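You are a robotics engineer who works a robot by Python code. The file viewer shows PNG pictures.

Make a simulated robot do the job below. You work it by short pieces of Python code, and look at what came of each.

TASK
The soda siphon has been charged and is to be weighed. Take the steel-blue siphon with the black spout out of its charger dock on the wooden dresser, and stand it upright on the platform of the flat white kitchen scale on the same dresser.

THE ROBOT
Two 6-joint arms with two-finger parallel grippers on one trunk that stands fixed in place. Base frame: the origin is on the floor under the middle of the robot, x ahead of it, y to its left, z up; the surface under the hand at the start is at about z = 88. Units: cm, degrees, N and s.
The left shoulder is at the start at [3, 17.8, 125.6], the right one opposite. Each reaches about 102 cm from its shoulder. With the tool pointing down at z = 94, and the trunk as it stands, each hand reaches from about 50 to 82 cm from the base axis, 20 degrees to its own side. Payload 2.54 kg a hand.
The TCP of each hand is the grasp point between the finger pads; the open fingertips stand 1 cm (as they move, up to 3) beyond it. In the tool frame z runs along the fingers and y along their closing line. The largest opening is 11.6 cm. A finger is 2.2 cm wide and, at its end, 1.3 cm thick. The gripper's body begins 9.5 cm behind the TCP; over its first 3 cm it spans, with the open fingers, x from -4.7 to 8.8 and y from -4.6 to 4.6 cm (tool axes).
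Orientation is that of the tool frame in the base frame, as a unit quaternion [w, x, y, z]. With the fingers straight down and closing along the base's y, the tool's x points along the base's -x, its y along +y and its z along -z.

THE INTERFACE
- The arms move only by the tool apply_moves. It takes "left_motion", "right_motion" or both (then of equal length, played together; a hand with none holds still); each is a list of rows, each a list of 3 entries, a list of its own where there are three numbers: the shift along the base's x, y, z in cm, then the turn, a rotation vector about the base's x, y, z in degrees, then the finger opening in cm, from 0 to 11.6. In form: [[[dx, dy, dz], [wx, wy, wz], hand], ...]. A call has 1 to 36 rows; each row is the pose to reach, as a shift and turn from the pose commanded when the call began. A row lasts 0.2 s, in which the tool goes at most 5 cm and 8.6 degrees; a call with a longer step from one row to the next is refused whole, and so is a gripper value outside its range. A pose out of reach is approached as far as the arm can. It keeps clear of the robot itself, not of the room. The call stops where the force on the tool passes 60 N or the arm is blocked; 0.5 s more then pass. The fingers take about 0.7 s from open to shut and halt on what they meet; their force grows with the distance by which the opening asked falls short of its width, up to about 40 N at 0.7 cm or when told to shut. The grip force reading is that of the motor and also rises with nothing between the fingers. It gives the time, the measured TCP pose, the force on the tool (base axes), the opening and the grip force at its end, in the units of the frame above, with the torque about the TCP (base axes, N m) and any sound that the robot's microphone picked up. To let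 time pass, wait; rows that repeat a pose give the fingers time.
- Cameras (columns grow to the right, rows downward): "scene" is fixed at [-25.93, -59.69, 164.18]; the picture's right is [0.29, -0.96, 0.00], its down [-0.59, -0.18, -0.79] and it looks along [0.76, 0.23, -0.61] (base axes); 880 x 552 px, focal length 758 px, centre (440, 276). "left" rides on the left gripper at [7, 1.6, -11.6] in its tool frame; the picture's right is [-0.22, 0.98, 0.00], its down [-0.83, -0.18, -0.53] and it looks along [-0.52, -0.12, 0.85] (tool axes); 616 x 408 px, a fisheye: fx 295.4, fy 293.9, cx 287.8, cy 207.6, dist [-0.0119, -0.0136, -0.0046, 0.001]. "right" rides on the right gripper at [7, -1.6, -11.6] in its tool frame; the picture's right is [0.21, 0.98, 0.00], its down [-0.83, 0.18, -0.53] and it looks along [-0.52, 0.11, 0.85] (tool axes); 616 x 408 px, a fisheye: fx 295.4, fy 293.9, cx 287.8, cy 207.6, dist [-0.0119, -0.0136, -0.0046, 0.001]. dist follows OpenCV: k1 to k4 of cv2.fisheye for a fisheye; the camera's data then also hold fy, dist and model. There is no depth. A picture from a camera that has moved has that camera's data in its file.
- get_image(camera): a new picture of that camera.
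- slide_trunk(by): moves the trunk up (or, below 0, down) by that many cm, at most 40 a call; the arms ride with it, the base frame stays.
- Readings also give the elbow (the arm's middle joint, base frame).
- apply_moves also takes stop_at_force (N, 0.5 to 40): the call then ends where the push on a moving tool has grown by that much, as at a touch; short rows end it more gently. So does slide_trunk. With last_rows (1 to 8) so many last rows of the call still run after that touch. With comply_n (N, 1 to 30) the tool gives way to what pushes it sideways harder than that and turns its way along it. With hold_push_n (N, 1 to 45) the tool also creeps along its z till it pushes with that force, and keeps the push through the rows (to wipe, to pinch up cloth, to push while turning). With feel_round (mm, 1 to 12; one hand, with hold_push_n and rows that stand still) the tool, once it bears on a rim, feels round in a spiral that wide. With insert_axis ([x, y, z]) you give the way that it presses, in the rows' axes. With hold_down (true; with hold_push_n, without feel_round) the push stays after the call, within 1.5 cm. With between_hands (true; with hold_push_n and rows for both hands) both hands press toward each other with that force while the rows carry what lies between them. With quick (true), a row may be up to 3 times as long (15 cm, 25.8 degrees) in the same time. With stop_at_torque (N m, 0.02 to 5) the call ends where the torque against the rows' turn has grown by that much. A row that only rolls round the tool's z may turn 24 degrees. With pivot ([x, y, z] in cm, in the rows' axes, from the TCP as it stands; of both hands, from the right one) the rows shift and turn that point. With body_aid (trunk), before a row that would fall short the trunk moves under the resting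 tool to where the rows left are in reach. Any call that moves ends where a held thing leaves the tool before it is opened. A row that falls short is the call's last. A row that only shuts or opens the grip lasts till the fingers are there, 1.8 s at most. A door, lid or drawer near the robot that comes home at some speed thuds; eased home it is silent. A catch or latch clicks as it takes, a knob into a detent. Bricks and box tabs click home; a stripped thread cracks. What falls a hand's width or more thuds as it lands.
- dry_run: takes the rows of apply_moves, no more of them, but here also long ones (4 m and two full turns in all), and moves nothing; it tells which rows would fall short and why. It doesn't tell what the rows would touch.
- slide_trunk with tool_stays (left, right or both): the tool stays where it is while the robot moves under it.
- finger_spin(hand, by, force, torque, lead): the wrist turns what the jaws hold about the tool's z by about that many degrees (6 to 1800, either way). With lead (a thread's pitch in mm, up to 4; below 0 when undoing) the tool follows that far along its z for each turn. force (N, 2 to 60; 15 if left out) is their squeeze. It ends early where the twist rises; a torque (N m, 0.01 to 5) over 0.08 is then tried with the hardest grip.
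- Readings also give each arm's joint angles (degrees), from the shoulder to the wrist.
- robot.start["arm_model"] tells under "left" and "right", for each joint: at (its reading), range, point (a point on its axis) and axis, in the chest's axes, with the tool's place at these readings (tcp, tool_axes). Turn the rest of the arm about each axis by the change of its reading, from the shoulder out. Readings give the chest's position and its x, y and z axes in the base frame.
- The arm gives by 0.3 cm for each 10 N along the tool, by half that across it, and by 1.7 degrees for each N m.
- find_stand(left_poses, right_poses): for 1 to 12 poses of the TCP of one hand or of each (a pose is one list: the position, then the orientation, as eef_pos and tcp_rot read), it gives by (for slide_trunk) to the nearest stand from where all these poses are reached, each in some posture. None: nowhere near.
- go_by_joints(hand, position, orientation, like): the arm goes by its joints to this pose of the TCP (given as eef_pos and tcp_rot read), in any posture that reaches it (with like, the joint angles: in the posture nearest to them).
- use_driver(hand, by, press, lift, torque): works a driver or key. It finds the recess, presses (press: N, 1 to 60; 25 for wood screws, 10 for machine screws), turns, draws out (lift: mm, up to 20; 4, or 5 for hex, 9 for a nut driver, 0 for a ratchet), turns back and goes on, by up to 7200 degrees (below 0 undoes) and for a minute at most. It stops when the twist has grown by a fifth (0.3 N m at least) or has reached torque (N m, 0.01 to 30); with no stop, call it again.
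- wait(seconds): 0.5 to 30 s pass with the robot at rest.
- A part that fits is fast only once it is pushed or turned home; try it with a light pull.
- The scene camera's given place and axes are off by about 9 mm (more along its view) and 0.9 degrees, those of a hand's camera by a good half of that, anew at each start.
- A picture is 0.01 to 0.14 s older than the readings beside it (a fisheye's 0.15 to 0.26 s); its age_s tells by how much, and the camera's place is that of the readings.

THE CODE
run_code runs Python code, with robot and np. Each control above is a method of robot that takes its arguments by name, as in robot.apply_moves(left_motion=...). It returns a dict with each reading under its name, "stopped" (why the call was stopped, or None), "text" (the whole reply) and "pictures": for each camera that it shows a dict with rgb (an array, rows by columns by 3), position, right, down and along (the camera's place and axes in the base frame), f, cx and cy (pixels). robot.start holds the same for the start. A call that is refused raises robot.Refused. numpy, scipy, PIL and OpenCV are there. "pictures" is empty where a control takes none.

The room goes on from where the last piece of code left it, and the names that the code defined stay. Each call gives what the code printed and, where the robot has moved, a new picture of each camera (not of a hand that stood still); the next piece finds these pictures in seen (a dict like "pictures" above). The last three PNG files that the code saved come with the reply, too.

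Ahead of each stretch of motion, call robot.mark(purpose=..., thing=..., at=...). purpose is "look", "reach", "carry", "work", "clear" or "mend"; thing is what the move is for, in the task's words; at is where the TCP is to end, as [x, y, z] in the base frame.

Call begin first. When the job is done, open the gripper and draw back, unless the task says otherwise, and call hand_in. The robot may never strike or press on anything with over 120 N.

Request:
begin()

```text
The code runs in /workdir/runs/start0.
t: 0.0
left_eef_pos: [42.81, -4.93, 121.13]
left_tcp_rot: [0.0, -0.001, 1.0, 0.001]
left_force: [0.2, 0.3, 0.3]
left_ft_torque: [0.02, 0.0, 0.0]
left_grip_width: 11.6
left_finger_force: 0.1
left_joint angles: [-29.6, 10.2, 0.0, 116.6, 0.0, 89.9, 29.6]
left_elbow: [8.59, 14.85, 160.55]
right_eef_pos: [37.35, -49.37, 124.9]
right_tcp_rot: [0.0, 0.0, 1.0, 0.001]
right_force: [-0.4, 0.5, 0.0]
right_ft_torque: [0.01, -0.02, -0.02]
right_grip_width: 11.59
right_finger_force: 0.1
right_joint angles: [42.6, 9.0, 0.0, 109.7, 0.0, 89.9, -42.6]
right_elbow: [7.08, -21.61, 160.91]
trunk travel left (down, up): [-30.4, 23.6]
chest position: [0.25, -0.12, 125.42]
chest axes: [[1.0, -0.0004, -0.0021], [0.0004, 1.0, 0.0013], [0.0021, -0.0013, 1.0]]
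at 0 s; pictures: scene, right, left
```

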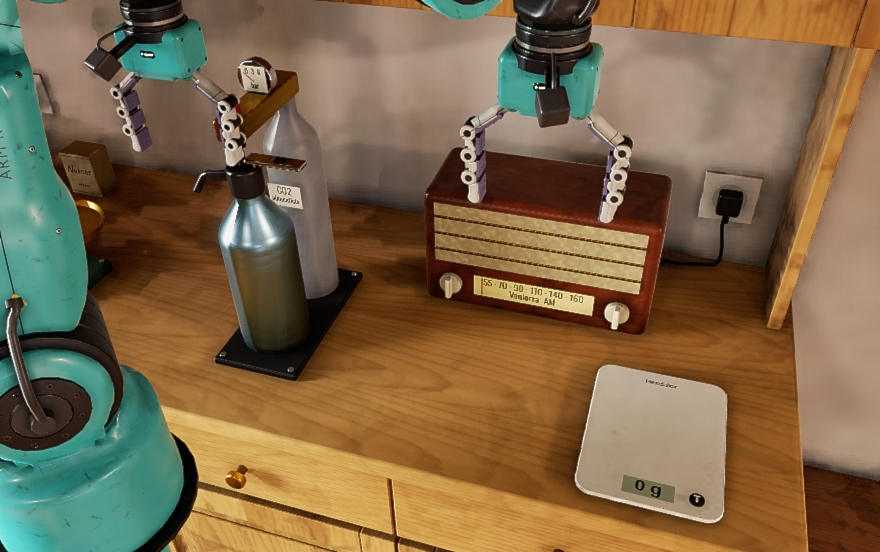

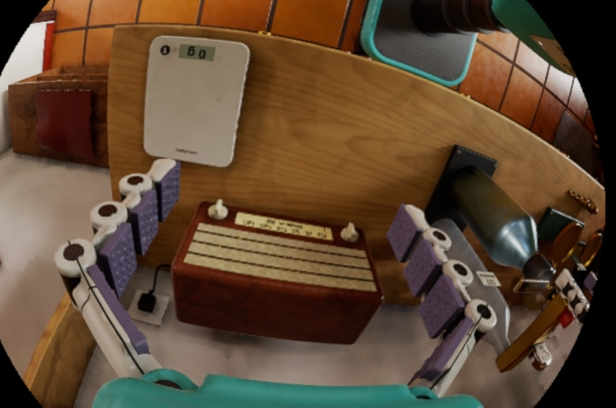

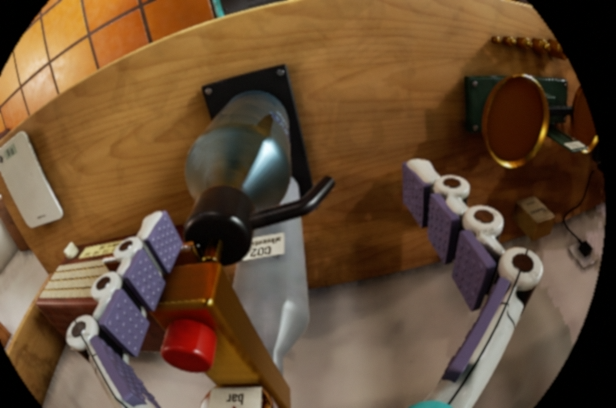

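```python
from PIL import Image
import cv2
print(robot.start.keys())
P=robot.start['pictures']
for k,v in P.items():
    print(k,{a:b for a,b in v.items() if a!='rgb'})
def crop(pic,box,s,name):
    im=Image.fromarray(pic['rgb']).crop(box)
    im=im.resize((int(im.width*s),int(im.height*s)),Image.BICUBIC); im.save(name)
crop(P['scene'],(150,30,400,400),3.5,'a.png')
crop(P['left'],(130,40,380,408),3.5,'b.png')
crop(P['right'],(400,120,616,400),4,'c.png')
print(robot.start['arm_model'])
```

```text
dict_keys(['stopped', 'text', 't', 'left_eef_pos', 'left_tcp_rot', 'left_force', 'left_ft_torque', 'left_grip_width', 'left_finger_force', 'left_joint angles', 'left_elbow', 'right_eef_pos', 'right_tcp_rot', 'right_force', 'right_ft_torque', 'right_grip_width', 'right_finger_force', 'right_joint angles', 'right_elbow', 'trunk travel left (down, up)', 'chest position', 'chest axes', 'pictures', 'arm_model'])
scene {'position': array([-25.93, -59.69, 164.18]), 'right': array([ 0.2943, -0.9557,  0.    ]), 'down': array([-0.5853, -0.1802, -0.7905]), 'along': array([ 0.7555,  0.2326, -0.6124]), 'f': 758.3, 'cx': 440.0, 'cy': 276.0, 'age_s': 0.045}
right {'position': array([ 30.31, -50.76, 136.34]), 'right': array([-2.148e-01,  9.767e-01, -1.000e-04]), 'down': array([0.8258, 0.1817, 0.5339]), 'along': array([ 0.5215,  0.1146, -0.8456]), 'f': 295.4, 'cx': 287.8, 'cy': 207.6, 'fy': 293.9, 'dist': array([-0.0119, -0.0136, -0.0046,  0.001 ]), 'model': 'fisheye', 'age_s': 0.232}
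left {'position': array([ 35.71,  -3.37, 132.88]), 'right': array([0.215 , 0.9766, 0.0019]), 'down': array([ 0.8259, -0.1829,  0.5334]), 'along': array([ 0.5212, -0.1131, -0.8459]), 'f': 295.4, 'cx': 287.8, 'cy': 207.6, 'fy': 293.9, 'dist': array([-0.0119, -0.0136, -0.0046,  0.001 ]), 'model': 'fisheye', 'age_s': 0.193}
{'left': {'at': [-29.64, 10.24, 0.0, 116.56, -0.01, 89.94, 29.63], 'range': [[-129.0, 129.0], [-52.0, 84.0], [0.0, 0.0], [28.0, 167.0], [-164.0, 164.0], [-115.0, 115.0], [-172.0, 172.0]], 'point': [[2.78, 17.96, -16.26], [2.74, 17.98, 0.11], [4.36, 17.06, 10.56], [8.14, 14.92, 34.93], [33.54, 0.46, 20.4], [42.23, -4.49, 20.43], [42.25, -4.5, 13.93]], 'axis': [[-0.0021, 0.0013, 1.0], [0.0, 0.0, 0.0], [0.0, 0.0, 0.0], [0.0, 0.0, 0.0], [-0.8691, 0.4946, -0.0024], [0.4946, 0.8691, 0.0001], [-0.0031, 0.0017, 1.0]], 'slides': [False, False, False, False, False, False, False], 'tcp': [42.31, -4.53, -4.07], 'tool_axes': [[-1.0, 0.0002, -0.0031], [0.0002, 1.0, -0.0017], [0.0031, -0.0017, -1.0]]}, 'right': {'at': [42.6, 8.96, 0.0, 109.7, 0.02, 89.94, -42.58], 'range': [[-129.0, 129.0], [-52.0, 84.0], [0.0, 0.0], [28.0, 167.0], [-164.0, 164.0], [-115.0, 115.0], [-172.0, 172.0]], 'point': [[2.77, -17.67, -16.21], [2.74, -17.65, 0.16], [3.94, -18.75, 10.64], [6.72, -21.33, 35.1], [29.37, -42.14, 24.18], [36.73, -48.91, 24.2], [36.75, -48.92, 17.7]], 'axis': [[0.0021, -0.0013, -1.0], [0.0, 0.0, 0.0], [0.0, 0.0, 0.0], [0.0, 0.0, 0.0], [0.7361, -0.6769, 0.0024], [0.6769, 0.7361, 0.0008], [0.0031, -0.0018, -1.0]], 'slides': [False, False, False, False, False, False, False], 'tcp': [36.8, -48.96, -0.3], 'tool_axes': [[-1.0, 0.0004, -0.0031], [0.0004, 1.0, -0.0018], [0.0031, -0.0018, -1.0]]}}
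at 0 s; pictures: a.png, b.png, c.png
```

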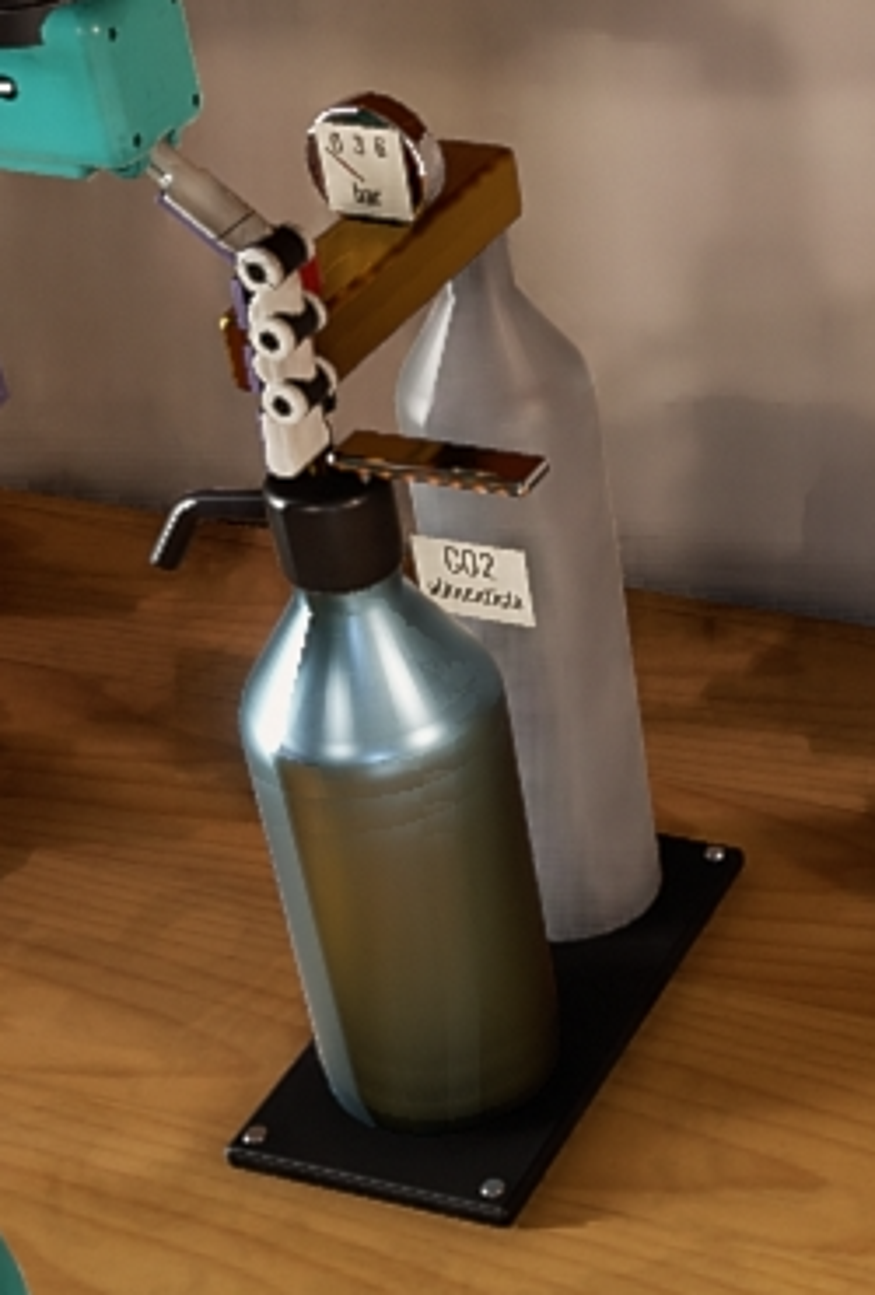

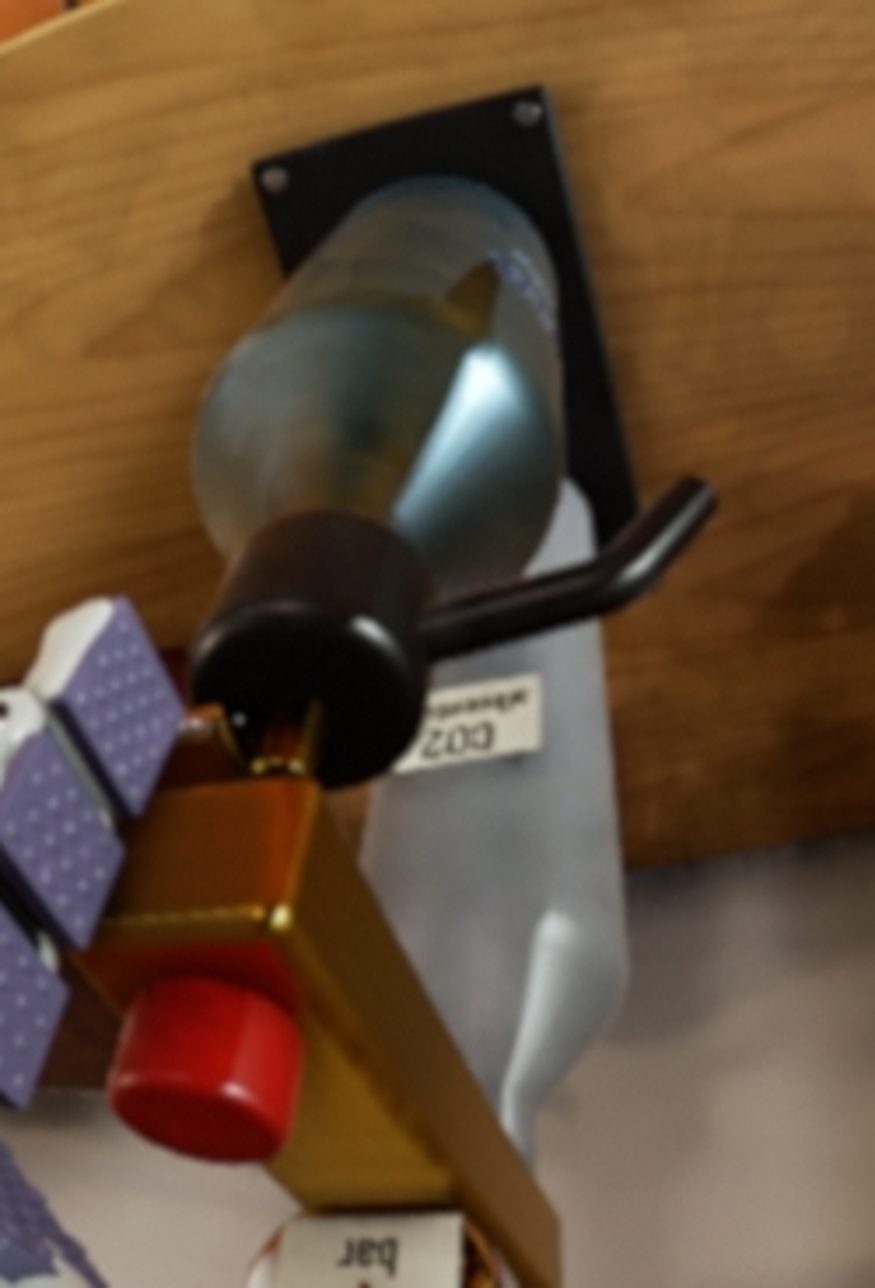

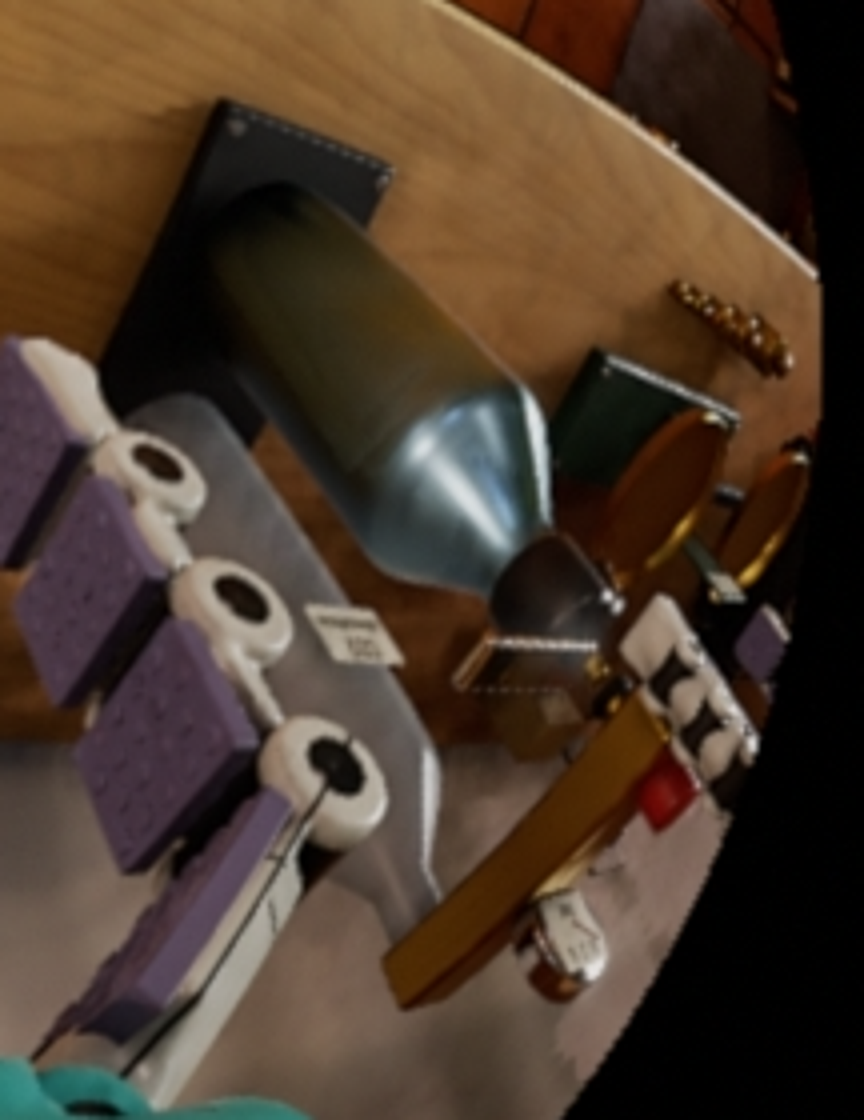

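```python
from scipy.spatial.transform import Rotation as Rot
def ray(pic,u,v):
    if 'dist' in pic and pic.get('model')=='fisheye':
        K=np.array([[pic['f'],0,pic['cx']],[0,pic['fy'],pic['cy']],[0,0,1.]])
        xd=(u-pic['cx'])/pic['f']; yd=(v-pic['cy'])/pic['fy']
        rd=np.hypot(xd,yd); k=pic['dist']; th=rd
        for _ in range(30):
            f=th*(1+k[0]*th**2+k[1]*th**4+k[2]*th**6+k[3]*th**8)-rd
            df=1+3*k[0]*th**2+5*k[1]*th**4+7*k[2]*th**6+9*k[3]*th**8
            th-=f/df
        d=np.array([np.sin(th)*xd/max(rd,1e-9),np.sin(th)*yd/max(rd,1e-9),np.cos(th)])
    else:
        d=np.array([(u-pic['cx'])/pic['f'],(v-pic['cy'])/pic['f'],1.])
    w=d[0]*np.array(pic['right'])+d[1]*np.array(pic['down'])+d[2]*np.array(pic['along'])
    return np.array(pic['position'],float),w/np.linalg.norm(w)
def proj(pic,p):
    p=np.atleast_2d(np.array(p,float))-np.array(pic['position'])
    x=p@pic['right'];y=p@pic['down'];z=p@pic['along']
    if pic.get('model')=='fisheye':
        r=np.hypot(x,y);th=np.arctan2(r,z);k=pic['dist']
        rd=th*(1+k[0]*th**2+k[1]*th**4+k[2]*th**6+k[3]*th**8)
        return np.stack([pic['cx']+pic['f']*rd*x/np.maximum(r,1e-9),pic['cy']+pic['fy']*rd*y/np.maximum(r,1e-9)],1)
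    return np.stack([pic['cx']+pic['f']*x/z,pic['cy']+pic['f']*y/z],1)
def onz(pic,u,v,z):
    o,d=ray(pic,u,v);return o+d*(z-o[2])/d[2]
def tri(obs):
    A=np.zeros((3,3));b=np.zeros(3);R=[]
    for pic,u,v in obs:
        o,d=ray(pic,u,v);M=np.eye(3)-np.outer(d,d);A+=M;b+=M@o;R.append((o,M))
    p=np.linalg.solve(A,b)
    return p.round(2),[round(float(np.linalg.norm(M@(p-o))),2) for o,M in R]
S,L,R=P['scene'],P['left'],P['right']
a=lambda x,y:(S,150+x/3.5-.5,30+y/3.5-.5)
b=lambda x,y:(L,130+x/3.5-.5,40+y/3.5-.5)
c=lambda x,y:(R,400+x/4-.5,120+y/4-.5)
print('screw FR',tri([a(492,1188),b(274,179),c(236,127)]))
print('screw FL',tri([a(254,1136),b(527,111),c(383,177)]))
print('spout tip',tri([a(163,561),b(701,491)]))
print('red button',tri([b(200,1110),c(675,810)]))
crop(S,(550,340,760,540),4,'a.png')
crop(R,(120,20,280,190),5,'b.png')
crop(L,(0,110,100,250),5,'c.png')
```

```text
screw FR (array([ 39.79, -16.62,  89.75]), [1.04, 0.36, 0.78])
screw FL (array([39.62, -5.83, 89.68]), [1.23, 0.56, 0.78])
spout tip (array([ 47.64,  -2.52, 110.98]), [0.41, 0.41])
red button (array([ 46.22, -10.45, 126.32]), [0.4, 0.4])
at 0 s; pictures: a.png, b.png, c.png
```

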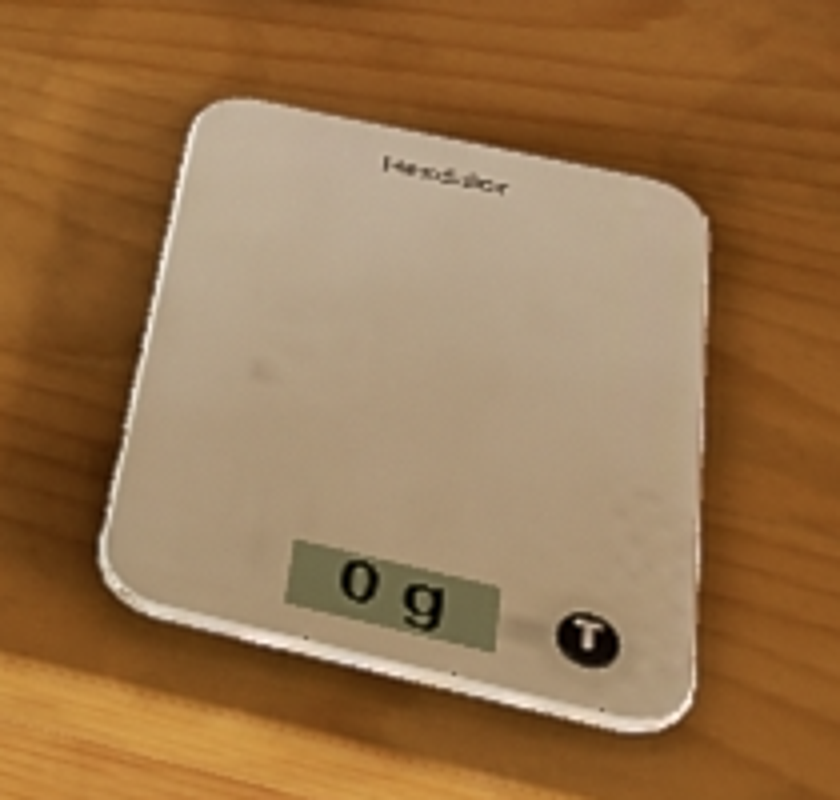

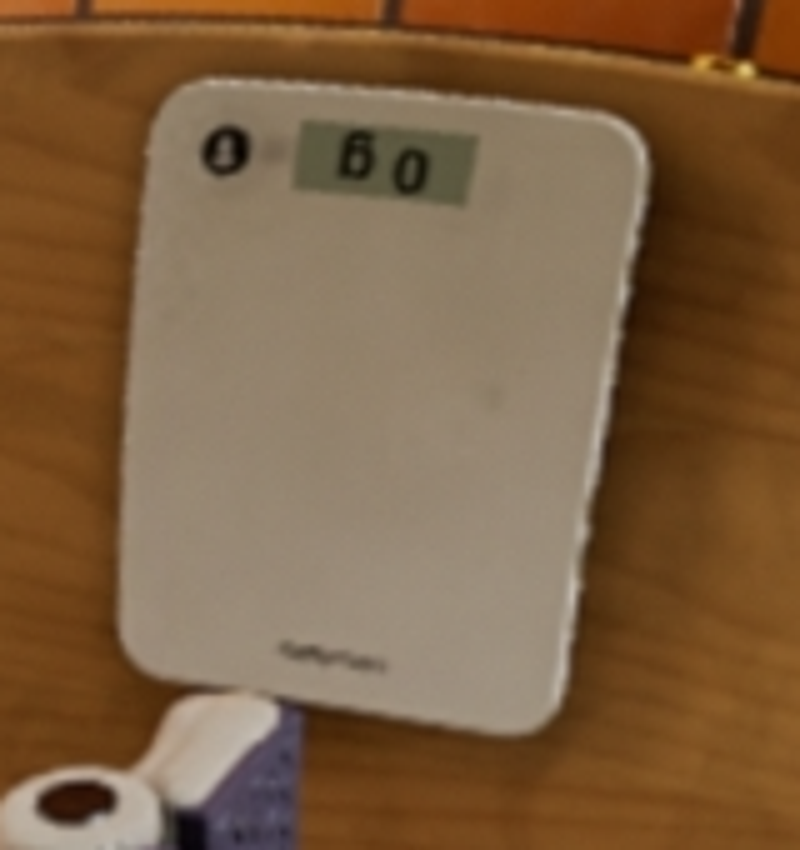

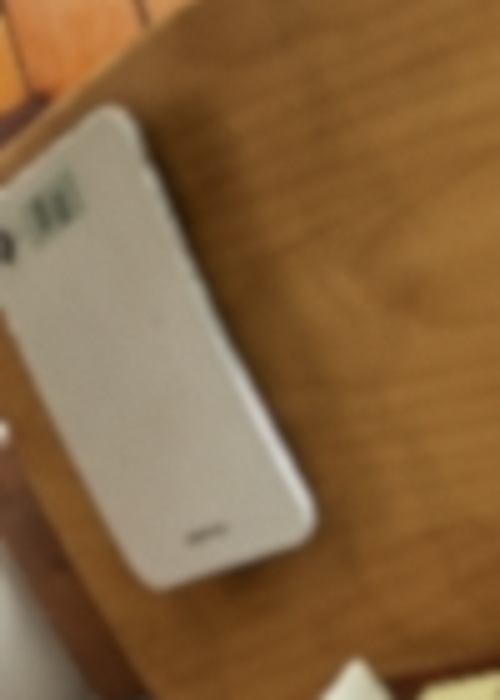

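```python
a2=lambda x,y:(S,550+x/4-.5,340+y/4-.5)
b2=lambda x,y:(R,120+x/5-.5,20+y/5-.5)
c2=lambda x,y:(L,0+x/5-.5,110+y/5-.5)
print('T',tri([a2(588,640),b2(226,151)]))
print('logo',tri([a2(446,176),b2(332,658),c2(207,535)]))
print('spot',tri([a2(261,373),b2(491,396),c2(157,322)]))
print('disp',tri([a2(294,540),b2(468,207),c2(83,211)]),tri([a2(501,588),b2(293,189),c2(35,248)]),tri([a2(285,603),b2(478,134),c2(68,168)]),tri([a2(496,654),b2(302,120)]))
crop(S,(410,140,690,350),4,'a.png')
crop(R,(160,180,400,360),4.5,'b.png')
crop(S,(80,0,330,220),4,'c.png')
```

```text
T (array([ 34.45, -71.58,  88.63]), [1.03, 1.03])
logo (array([ 51.31, -65.75,  90.5 ]), [1.21, 1.53, 0.54])
spot (array([ 41.  , -61.02,  90.58]), [1.06, 1.31, 0.46])
disp (array([ 34.77, -62.72,  90.78]), [1.07, 1.38, 0.53]) (array([ 34.85, -68.7 ,  90.49]), [1.04, 1.41, 0.53]) (array([ 32.52, -62.79,  90.65]), [1.01, 1.31, 0.53]) (array([ 33.17, -68.99,  88.68]), [1.04, 1.04])
at 0 s; pictures: a.png, b.png, c.png
```

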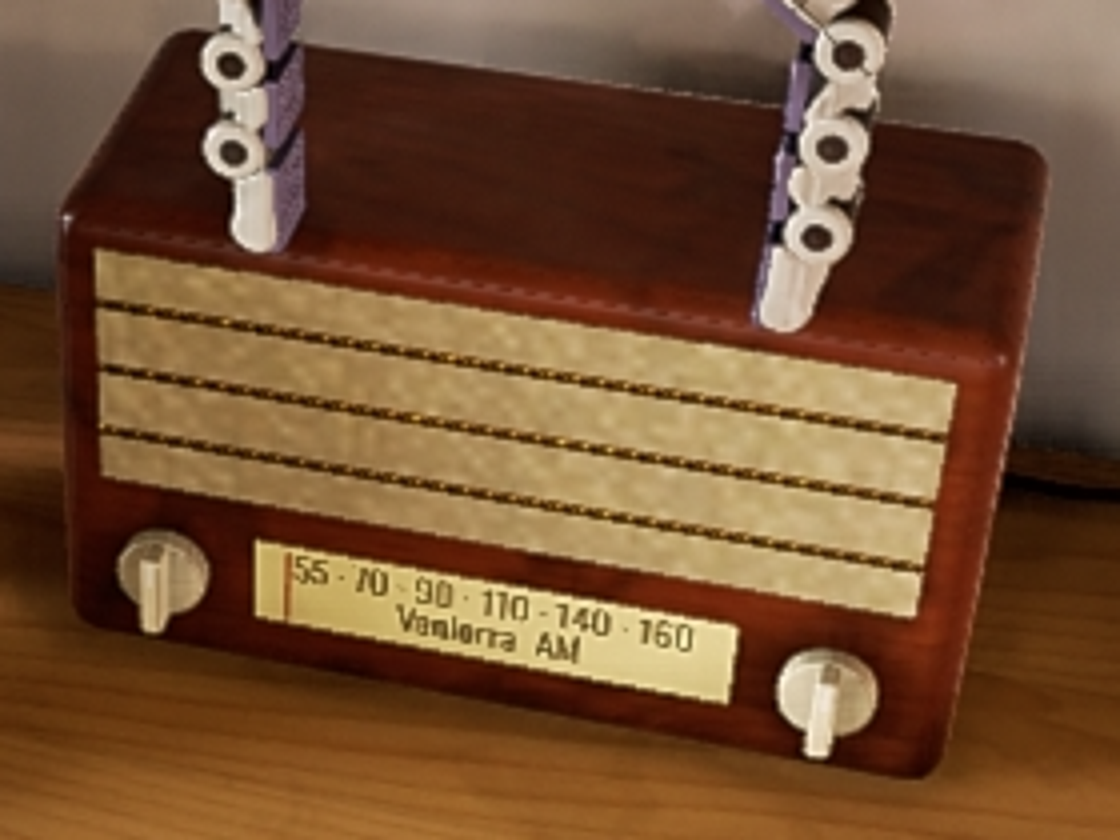

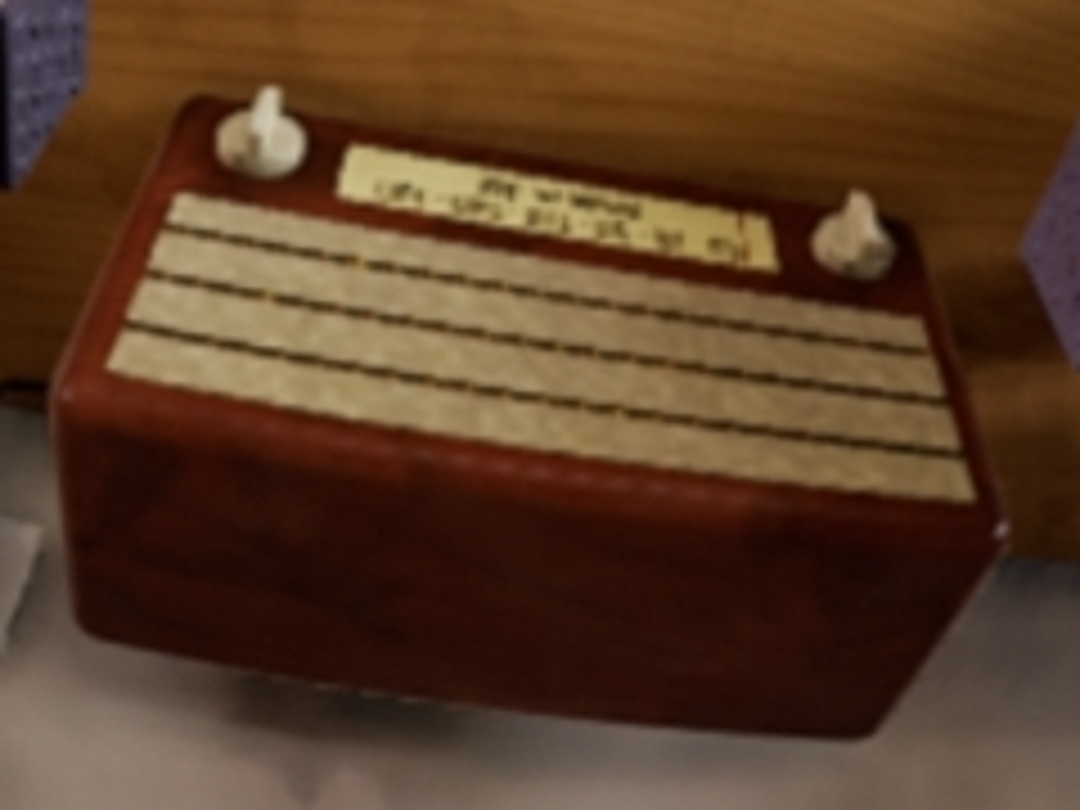

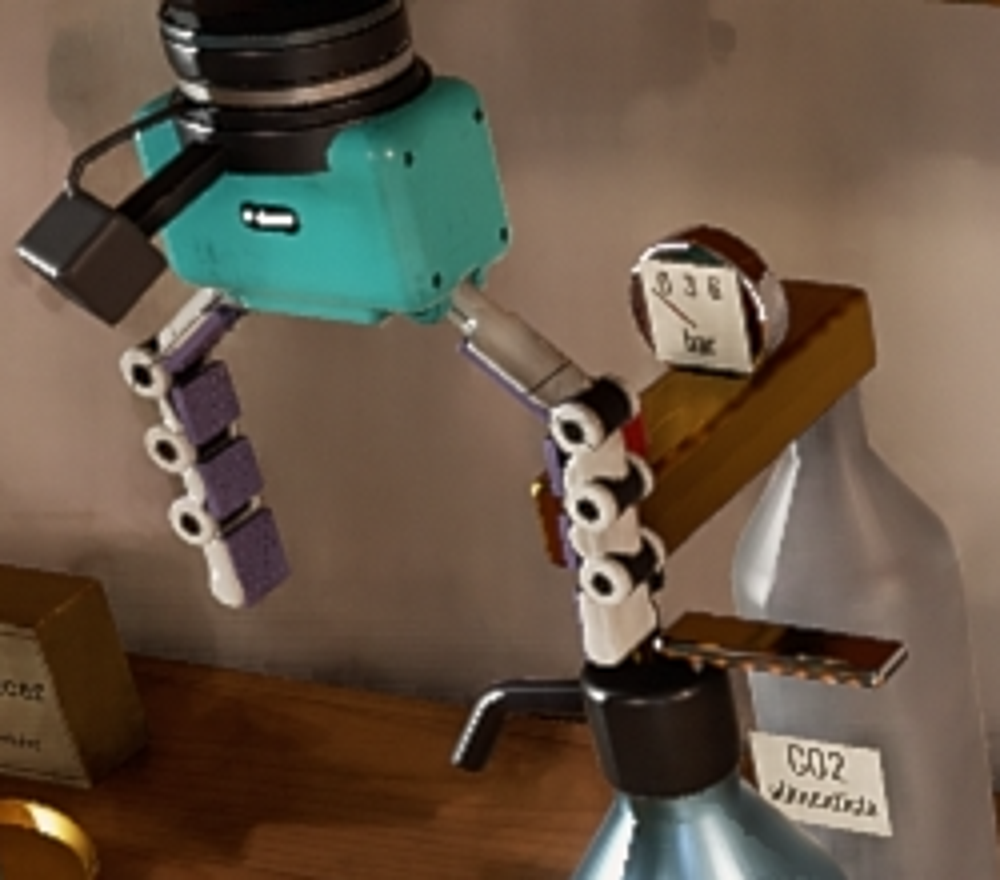

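```python
def two(pic,b1,b2,s,name):
    im=Image.fromarray(pic['rgb'])
    A=im.crop(b1);B=im.crop(b2)
    o=Image.new('RGB',(A.width+B.width,max(A.height,B.height)));o.paste(A,(0,0));o.paste(B,(A.width,0))
    o.resize((o.width*s,o.height*s),Image.BICUBIC).save(name)
two(L,(50,200,190,360),(400,140,560,300),4,'a.png')
two(R,(45,140,185,300),(380,190,540,350),4,'b.png')
crop(S,(450,0,650,240),4,'c.png')
```

```text
at 0 s; pictures: a.png, b.png, c.png
```

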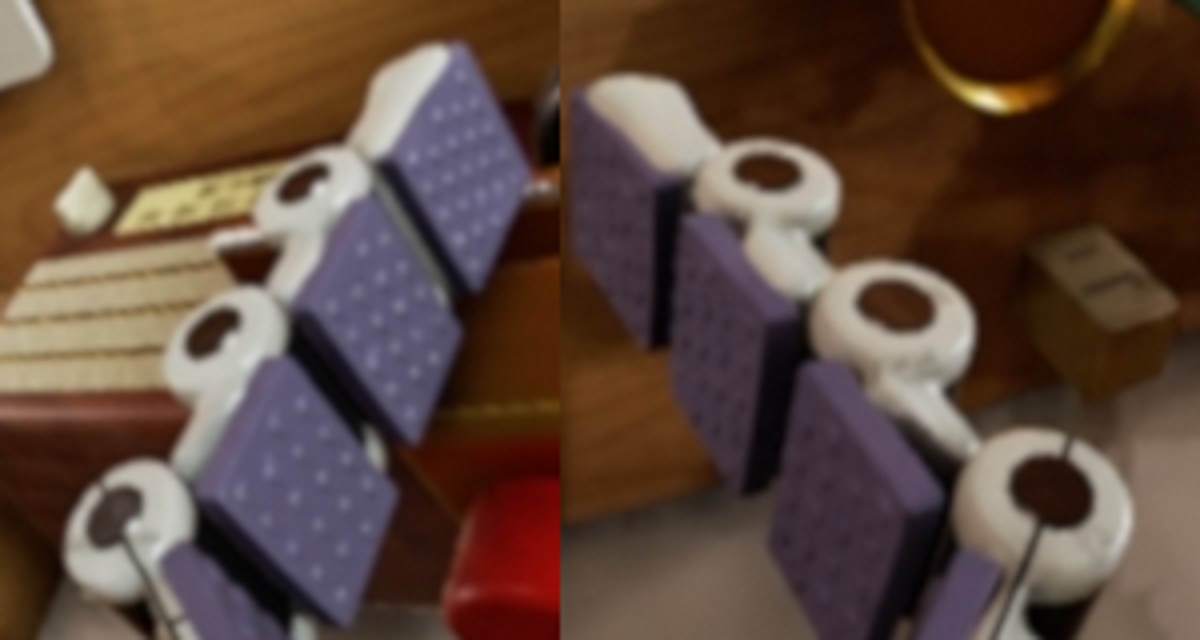

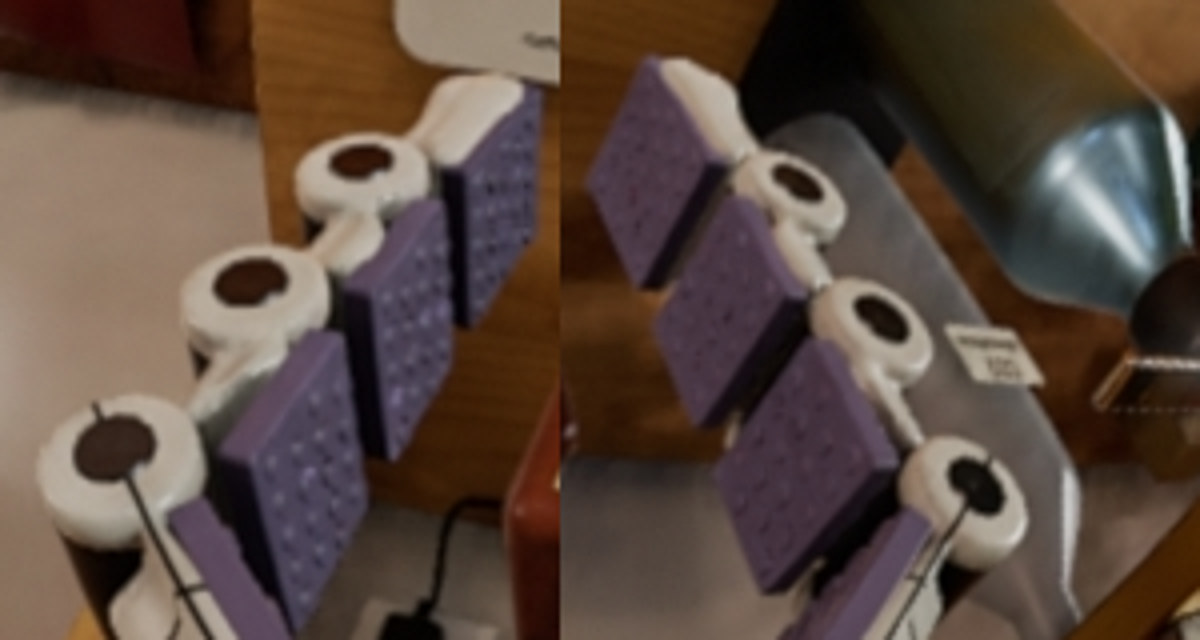

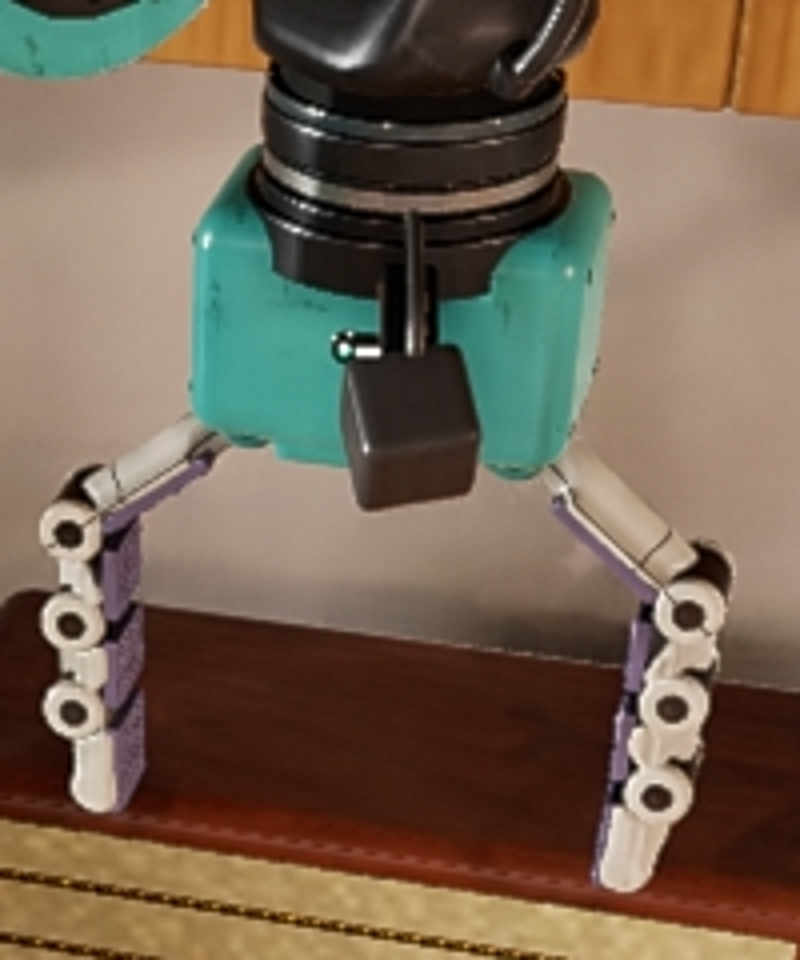

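```python
from scipy.optimize import least_squares
def q2R(q): return Rot.from_quat([q[1],q[2],q[3],q[0]])
def R2q(r):
    q=r.as_quat();return [float(q[3]),float(q[0]),float(q[1]),float(q[2])]
st=robot.start
TL=(np.array(st['left_eef_pos']),q2R(st['left_tcp_rot']));TR=(np.array(st['right_eef_pos']),q2R(st['right_tcp_rot']))
def px(x0,y0,s): return lambda x,y:(x0+x/s-.5,y0+y/s-.5)
sa=px(150,30,3.5);lb=px(130,40,3.5);rc=px(400,120,4)
sa2=px(550,340,4);rb2=px(120,20,5);lc2=px(0,110,5)
sa3=px(410,140,4);rb3=px(160,180,4.5);sc3=px(80,0,4)
l4a=px(50,200,4);l4b=px(400-140,140,4);r4a=px(45,140,4);r4b=px(380-140,190,4);s4=px(450,0,4)
pts={
'screwFR':{'S':sa(492,1188),'L':lb(274,179),'R':rc(236,127)},
'screwFL':{'S':sa(254,1136),'L':lb(527,111),'R':rc(383,177)},
'T':{'S':sa2(588,640),'R':rb2(226,151)},
'logo':{'S':sa2(446,176),'R':rb2(332,658),'L':lc2(207,535)},
'spot':{'S':sa2(261,373),'R':rb2(491,396),'L':lc2(157,322)},
'd1':{'S':sa2(294,540),'R':rb2(468,207),'L':lc2(83,211)},
'd2':{'S':sa2(501,588),'R':rb2(293,189),'L':lc2(35,248)},
'd3':{'S':sa2(285,603),'R':rb2(478,134),'L':lc2(68,168)},
'd4':{'S':sa2(496,654),'R':rb2(302,120)},
'gTL':{'S':sa3(94,248),'R':rb3(976,502)},
'gTR':{'S':sa3(956,384),'R':rb3(107,368)},
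'gBL':{'S':sa3(102,475),'R':rb3(921,320)},
'gBR':{'S':sa3(916,617),'R':rb3(177,194),'L':l4a(38,260)},
'dialTL':{'S':sa3(254,540),'R':rb3(779,271)},
'dialTR':{'S':sa3(738,627),'R':rb3(336,195),'L':l4a(113,233)},
'dialBL':{'S':sa3(256,616),'R':rb3(768,215)},
'dialBR':{'S':sa3(729,705),'R':rb3(351,144),'L':l4a(140,187)},
'spout':{'S':sa(163,561),'L':lb(701,491)},
'labBL':{'S':sa(421,610),'L':lb(539,675),'R':rc(374,610)},
'labTL':{'S':sa(411,535),'L':lb(541,748),'R':rc(404,664)},
'labBR':{'S':sa(536,626),'R':rc(305,605)},
}
piv=[ # hand, side, idx, obs
('L',-1,0,{'L':l4a(303,184),'S':sc3(602,581)}),('L',-1,1,{'L':l4a(212,332),'S':sc3(588,508)}),('L',-1,2,{'L':l4a(114,517),'S':sc3(572,429)}),
('L',1,0,{'L':l4b(768,172),'S':sc3(189,522)}),('L',1,1,{'L':l4b(895,305),'S':sc3(165,449)}),('L',1,2,{'L':l4b(1051,491),'S':sc3(142,373)}),
('R',-1,0,{'R':r4a(360,161),'S':s4(656,796)}),('R',-1,1,{'R':r4a(250,281),'S':s4(672,707)}),('R',-1,2,{'R':r4a(114,448),'S':s4(688,611)}),
('R',1,0,{'R':r4b(798,183),'S':s4(73,712)}),('R',1,1,{'R':r4b(882,318),'S':s4(71,624)}),('R',1,2,{'R':r4b(977,486),'S':s4(68,534)}),
]
def adj(pic,d):
    r=Rot.from_rotvec(np.radians(d[3:6]));o=dict(pic)
    o['position']=np.array(pic['position'])+d[:3]
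    for k in('right','down','along'):o[k]=r.apply(pic[k])
    return o
C0={'S':S,'L':L,'R':R}
names=list(pts)
X0=np.concatenate([np.zeros(18),[1.2,6.8,-2,7,-4,7.2,-6]]+[tri([(C0[k],*uv) for k,uv in pts[n].items()])[0] for n in names])
def res(X):
    C={k:adj(C0[k],X[6*i:6*i+6]) for i,k in enumerate('SLR')}
    r=[X[0:3]/0.6,X[3:6]/0.55,X[6:9]/.3,X[9:12]/.3,X[12:15]/.3,X[15:18]/.3]
    g=X[18:25]
    for h,s,i,ob in piv:
        T=TL if h=='L' else TR
        p=T[0]+T[1].apply([g[0],s*g[1+2*i],g[2+2*i]])
        for k,uv in ob.items(): r.append((proj(C[k],p)[0]-uv)/(0.7 if k=='S' else 1.5))
    for j,n in enumerate(names):
        p=X[25+3*j:28+3*j]
        for k,uv in pts[n].items(): r.append((proj(C[k],p)[0]-uv)/0.6)
    return np.concatenate(r)
sol=least_squares(res,X0,loss='soft_l1')
X=sol.x;np.set_printoptions(suppress=True,precision=2,linewidth=150)
print(X[:18].reshape(3,6),X[18:25],np.sqrt(np.mean(res(X)**2)),np.abs(res(X)).max())
for j,n in enumerate(names):print(n,X[25+3*j:28+3*j])
C={k:adj(C0[k],X[6*i:6*i+6]) for i,k in enumerate('SLR')}
print(res(X))
```

```text
[[ 0.33 -0.35  0.3   0.95  0.49  0.64]
 [ 0.14  0.13 -1.    0.51 -0.02 -0.14]
 [-0.26 -0.32  0.32 -0.2  -0.02 -0.31]] [ 1.01  7.06 -1.58  7.12 -3.97  7.16 -6.39] 0.5370729373351766 3.3332870146863987
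screwFR [ 39.79 -15.59  89.2 ]
screwFL [39.67 -4.76 89.2 ]
T [ 33.7  -70.74  89.69]
logo [ 51.36 -65.21  89.61]
spot [ 41.03 -60.46  89.62]
d1 [ 34.8  -62.22  89.72]
d2 [ 34.85 -68.21  89.61]
d3 [ 32.45 -62.25  89.7 ]
d4 [ 32.5  -68.25  89.61]
gTL [ 61.25 -30.06 106.34]
gTR [ 61.05 -60.17 106.46]
gBL [ 61.23 -30.14  96.28]
gBR [ 61.23 -60.26  96.31]
dialTL [ 61.19 -36.13  94.52]
dialTR [ 61.22 -54.23  94.5 ]
dialBL [ 60.79 -36.34  91.21]
dialBR [ 61.05 -54.25  90.93]
spout [ 46.16  -2.13 112.4 ]
labBL [ 54.61  -7.6  106.18]
labTL [ 54.78  -7.59 109.56]
labBR [ 54.53 -12.79 106.31]
[ 0.55 -0.58  0.51  1.72  0.9   1.17  0.45  0.44 -3.33  1.69 -0.08 -0.46 -0.86 -1.07  1.07 -0.68 -0.05 -1.04  0.06 -0.29 -0.16  0.84  0.11 -0.27
 -0.06  0.31  0.   -0.3   0.33  0.63  0.08  0.13 -0.08  0.01  0.12  0.13  0.08 -0.03 -0.03  0.43 -0.3  -0.16  0.22 -0.05 -0.03  0.04 -0.   -0.19
 -0.09  0.1  -0.21 -0.27 -0.14  0.81  0.16  0.15 -0.01 -0.85  0.1   0.1   0.03 -0.5  -0.15  0.34  0.66 -1.06  0.24  0.07  0.12  0.22  0.48 -0.27
 -0.4   0.17 -0.31 -0.24 -0.53  1.35  0.05 -0.02  0.07 -0.02 -0.44  0.16 -0.76  0.3  -0.02 -0.17  0.44 -0.26  0.34  0.04  0.09 -0.61  0.06 -0.46
 -0.31 -0.54  0.94 -0.36 -0.26  0.27 -0.12 -0.03 -0.15  0.78  0.18 -0.19 -0.03  0.32 -0.08 -1.41 -0.12  0.04 -0.18  0.03  0.09  0.13  0.12  0.14
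  0.   -0.    0.   -0.    0.18  0.15  0.24  0.16 -0.07  0.52  0.18 -0.04 -0.26  1.63  0.24  0.12  0.31  0.12  0.17  0.06  0.25  0.04 -0.06  0.06
  0.16  0.07  0.21  0.07 -0.45  0.06 -0.45 -0.61  0.11  0.99 -0.79  0.55 -0.19  0.45  0.71 -1.14  0.19 -1.02  0.    0.03  0.04 -0.29  0.02 -0.1
 -0.11 -0.19 -0.15 -0.48 -0.35 -0.58]
at 0 s; pictures: none, as the robot has not moved
```

```python
sil=[('S',sa(246,760)),('S',sa(280,905)),('S',sa(315,1050)),('S',sa(510,720)),('S',sa(534,860)),('S',sa(556,1000)),
('L',lb(285,280)),('L',lb(335,218)),('L',lb(559,310)),('L',lb(563,400)),
('R',rc(370,240)),('R',rc(480,345)),('R',rc(265,415)),('R',rc(345,530))]
def rs(v):
    out=[]
    for k,uv in sil:
        o,d=ray(C[k],*uv);n=np.array([-d[1],d[0]]);n/=np.linalg.norm(n)
        out.append(abs(n@(v[:2]-o[:2]))-v[2])
    return np.array(out)
s2=least_squares(rs,[46,-10,4.5]);print(s2.x,rs(s2.x))
cx,cy,rad=s2.x
def overlay(pic,box,s,name,circles,lines=()):
    im=np.array(Image.fromarray(pic['rgb']).crop(box).resize((int((box[2]-box[0])*s),int((box[3]-box[1])*s)),Image.BICUBIC))
    t=np.linspace(0,2*np.pi,60)
    for (x,y,z,r) in circles:
        uv=proj(pic,np.stack([x+r*np.cos(t),y+r*np.sin(t),z+0*t],1))
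        uv=(uv+.5-box[:2])*s
        for p in uv: cv2.circle(im,(int(p[0]),int(p[1])),1,(0,255,0),-1)
    for ln in lines:
        pp=np.linspace(ln[0],ln[1],30);uv=(proj(pic,pp)+.5-box[:2])*s
        for p in uv: cv2.circle(im,(int(p[0]),int(p[1])),1,(255,0,255),-1)
    Image.fromarray(im).save(name)
cir=[(cx,cy,89,rad),(cx,cy,107.5,rad),(cx,cy,113.5,2.2),(cx,cy,117.3,2.2)]
overlay(C['S'],(150,30,400,400),3.5,'a.png',cir)
overlay(C['L'],(130,40,380,408),3.5,'b.png',cir)
overlay(C['R'],(400,120,616,400),4,'c.png',cir)
t2=lambda **k:tri([(C[a],*uv) for a,uv in k.items()])
print('red',t2(L=lb(200,1110),R=rc(675,810)))
print('lever tip near',t2(S=sa(521,494),R=rc(491,634)),'far',t2(S=sa(549,462),R=rc(459,686)))
print('arm back top right',t2(S=sa(515,148),R=rc(405,1008)),'bottom',t2(S=sa(521,210),R=rc(383,962)))
print('arm front top left',t2(S=sa(226,322),L=lb(281,917)))
for uv in [(165,410),(400,470),(600,522),(800,500),(793,330)]:print('edge',onz(C['S'],*uv,88))
for uv in [(200,95),(715,195),(690,745),(90,595)]:print('scale',onz(C['S'],*sa2(*uv),89.65))
```

```text
[ 46.27 -10.13   5.04] [ 0.02  0.06  0.07 -0.08 -0.05 -0.09  0.08  0.25  0.03  0.   -0.21 -0.19 -0.01  0.12]
red (array([ 46.27, -10.07, 125.87]), [0.08, 0.08])
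lever tip near (array([ 45.15, -18.53, 118.55]), [0.03, 0.03]) far (array([ 47.07, -18.71, 118.85]), [0.08, 0.08])
arm back top right (array([ 59.48, -12.11, 124.43]), [0.04, 0.04]) bottom (array([ 59.88, -11.79, 121.81]), [0.03, 0.03])
arm front top left (array([ 44.61,  -8.51, 123.95]), [0.02, 0.02])
edge [28.9  -2.15 88.  ]
edge [ 28.83 -35.94  88.  ]
edge [ 28.66 -60.57  88.  ]
edge [ 38.51 -82.56  88.  ]
edge [ 69.78 -83.05  88.  ]
scale [ 52.85 -56.78  89.65]
scale [ 53.03 -73.87  89.65]
scale [ 30.99 -73.64  89.65]
scale [ 31.09 -56.76  89.65]
at 0 s; pictures: a.png, b.png, c.png
```

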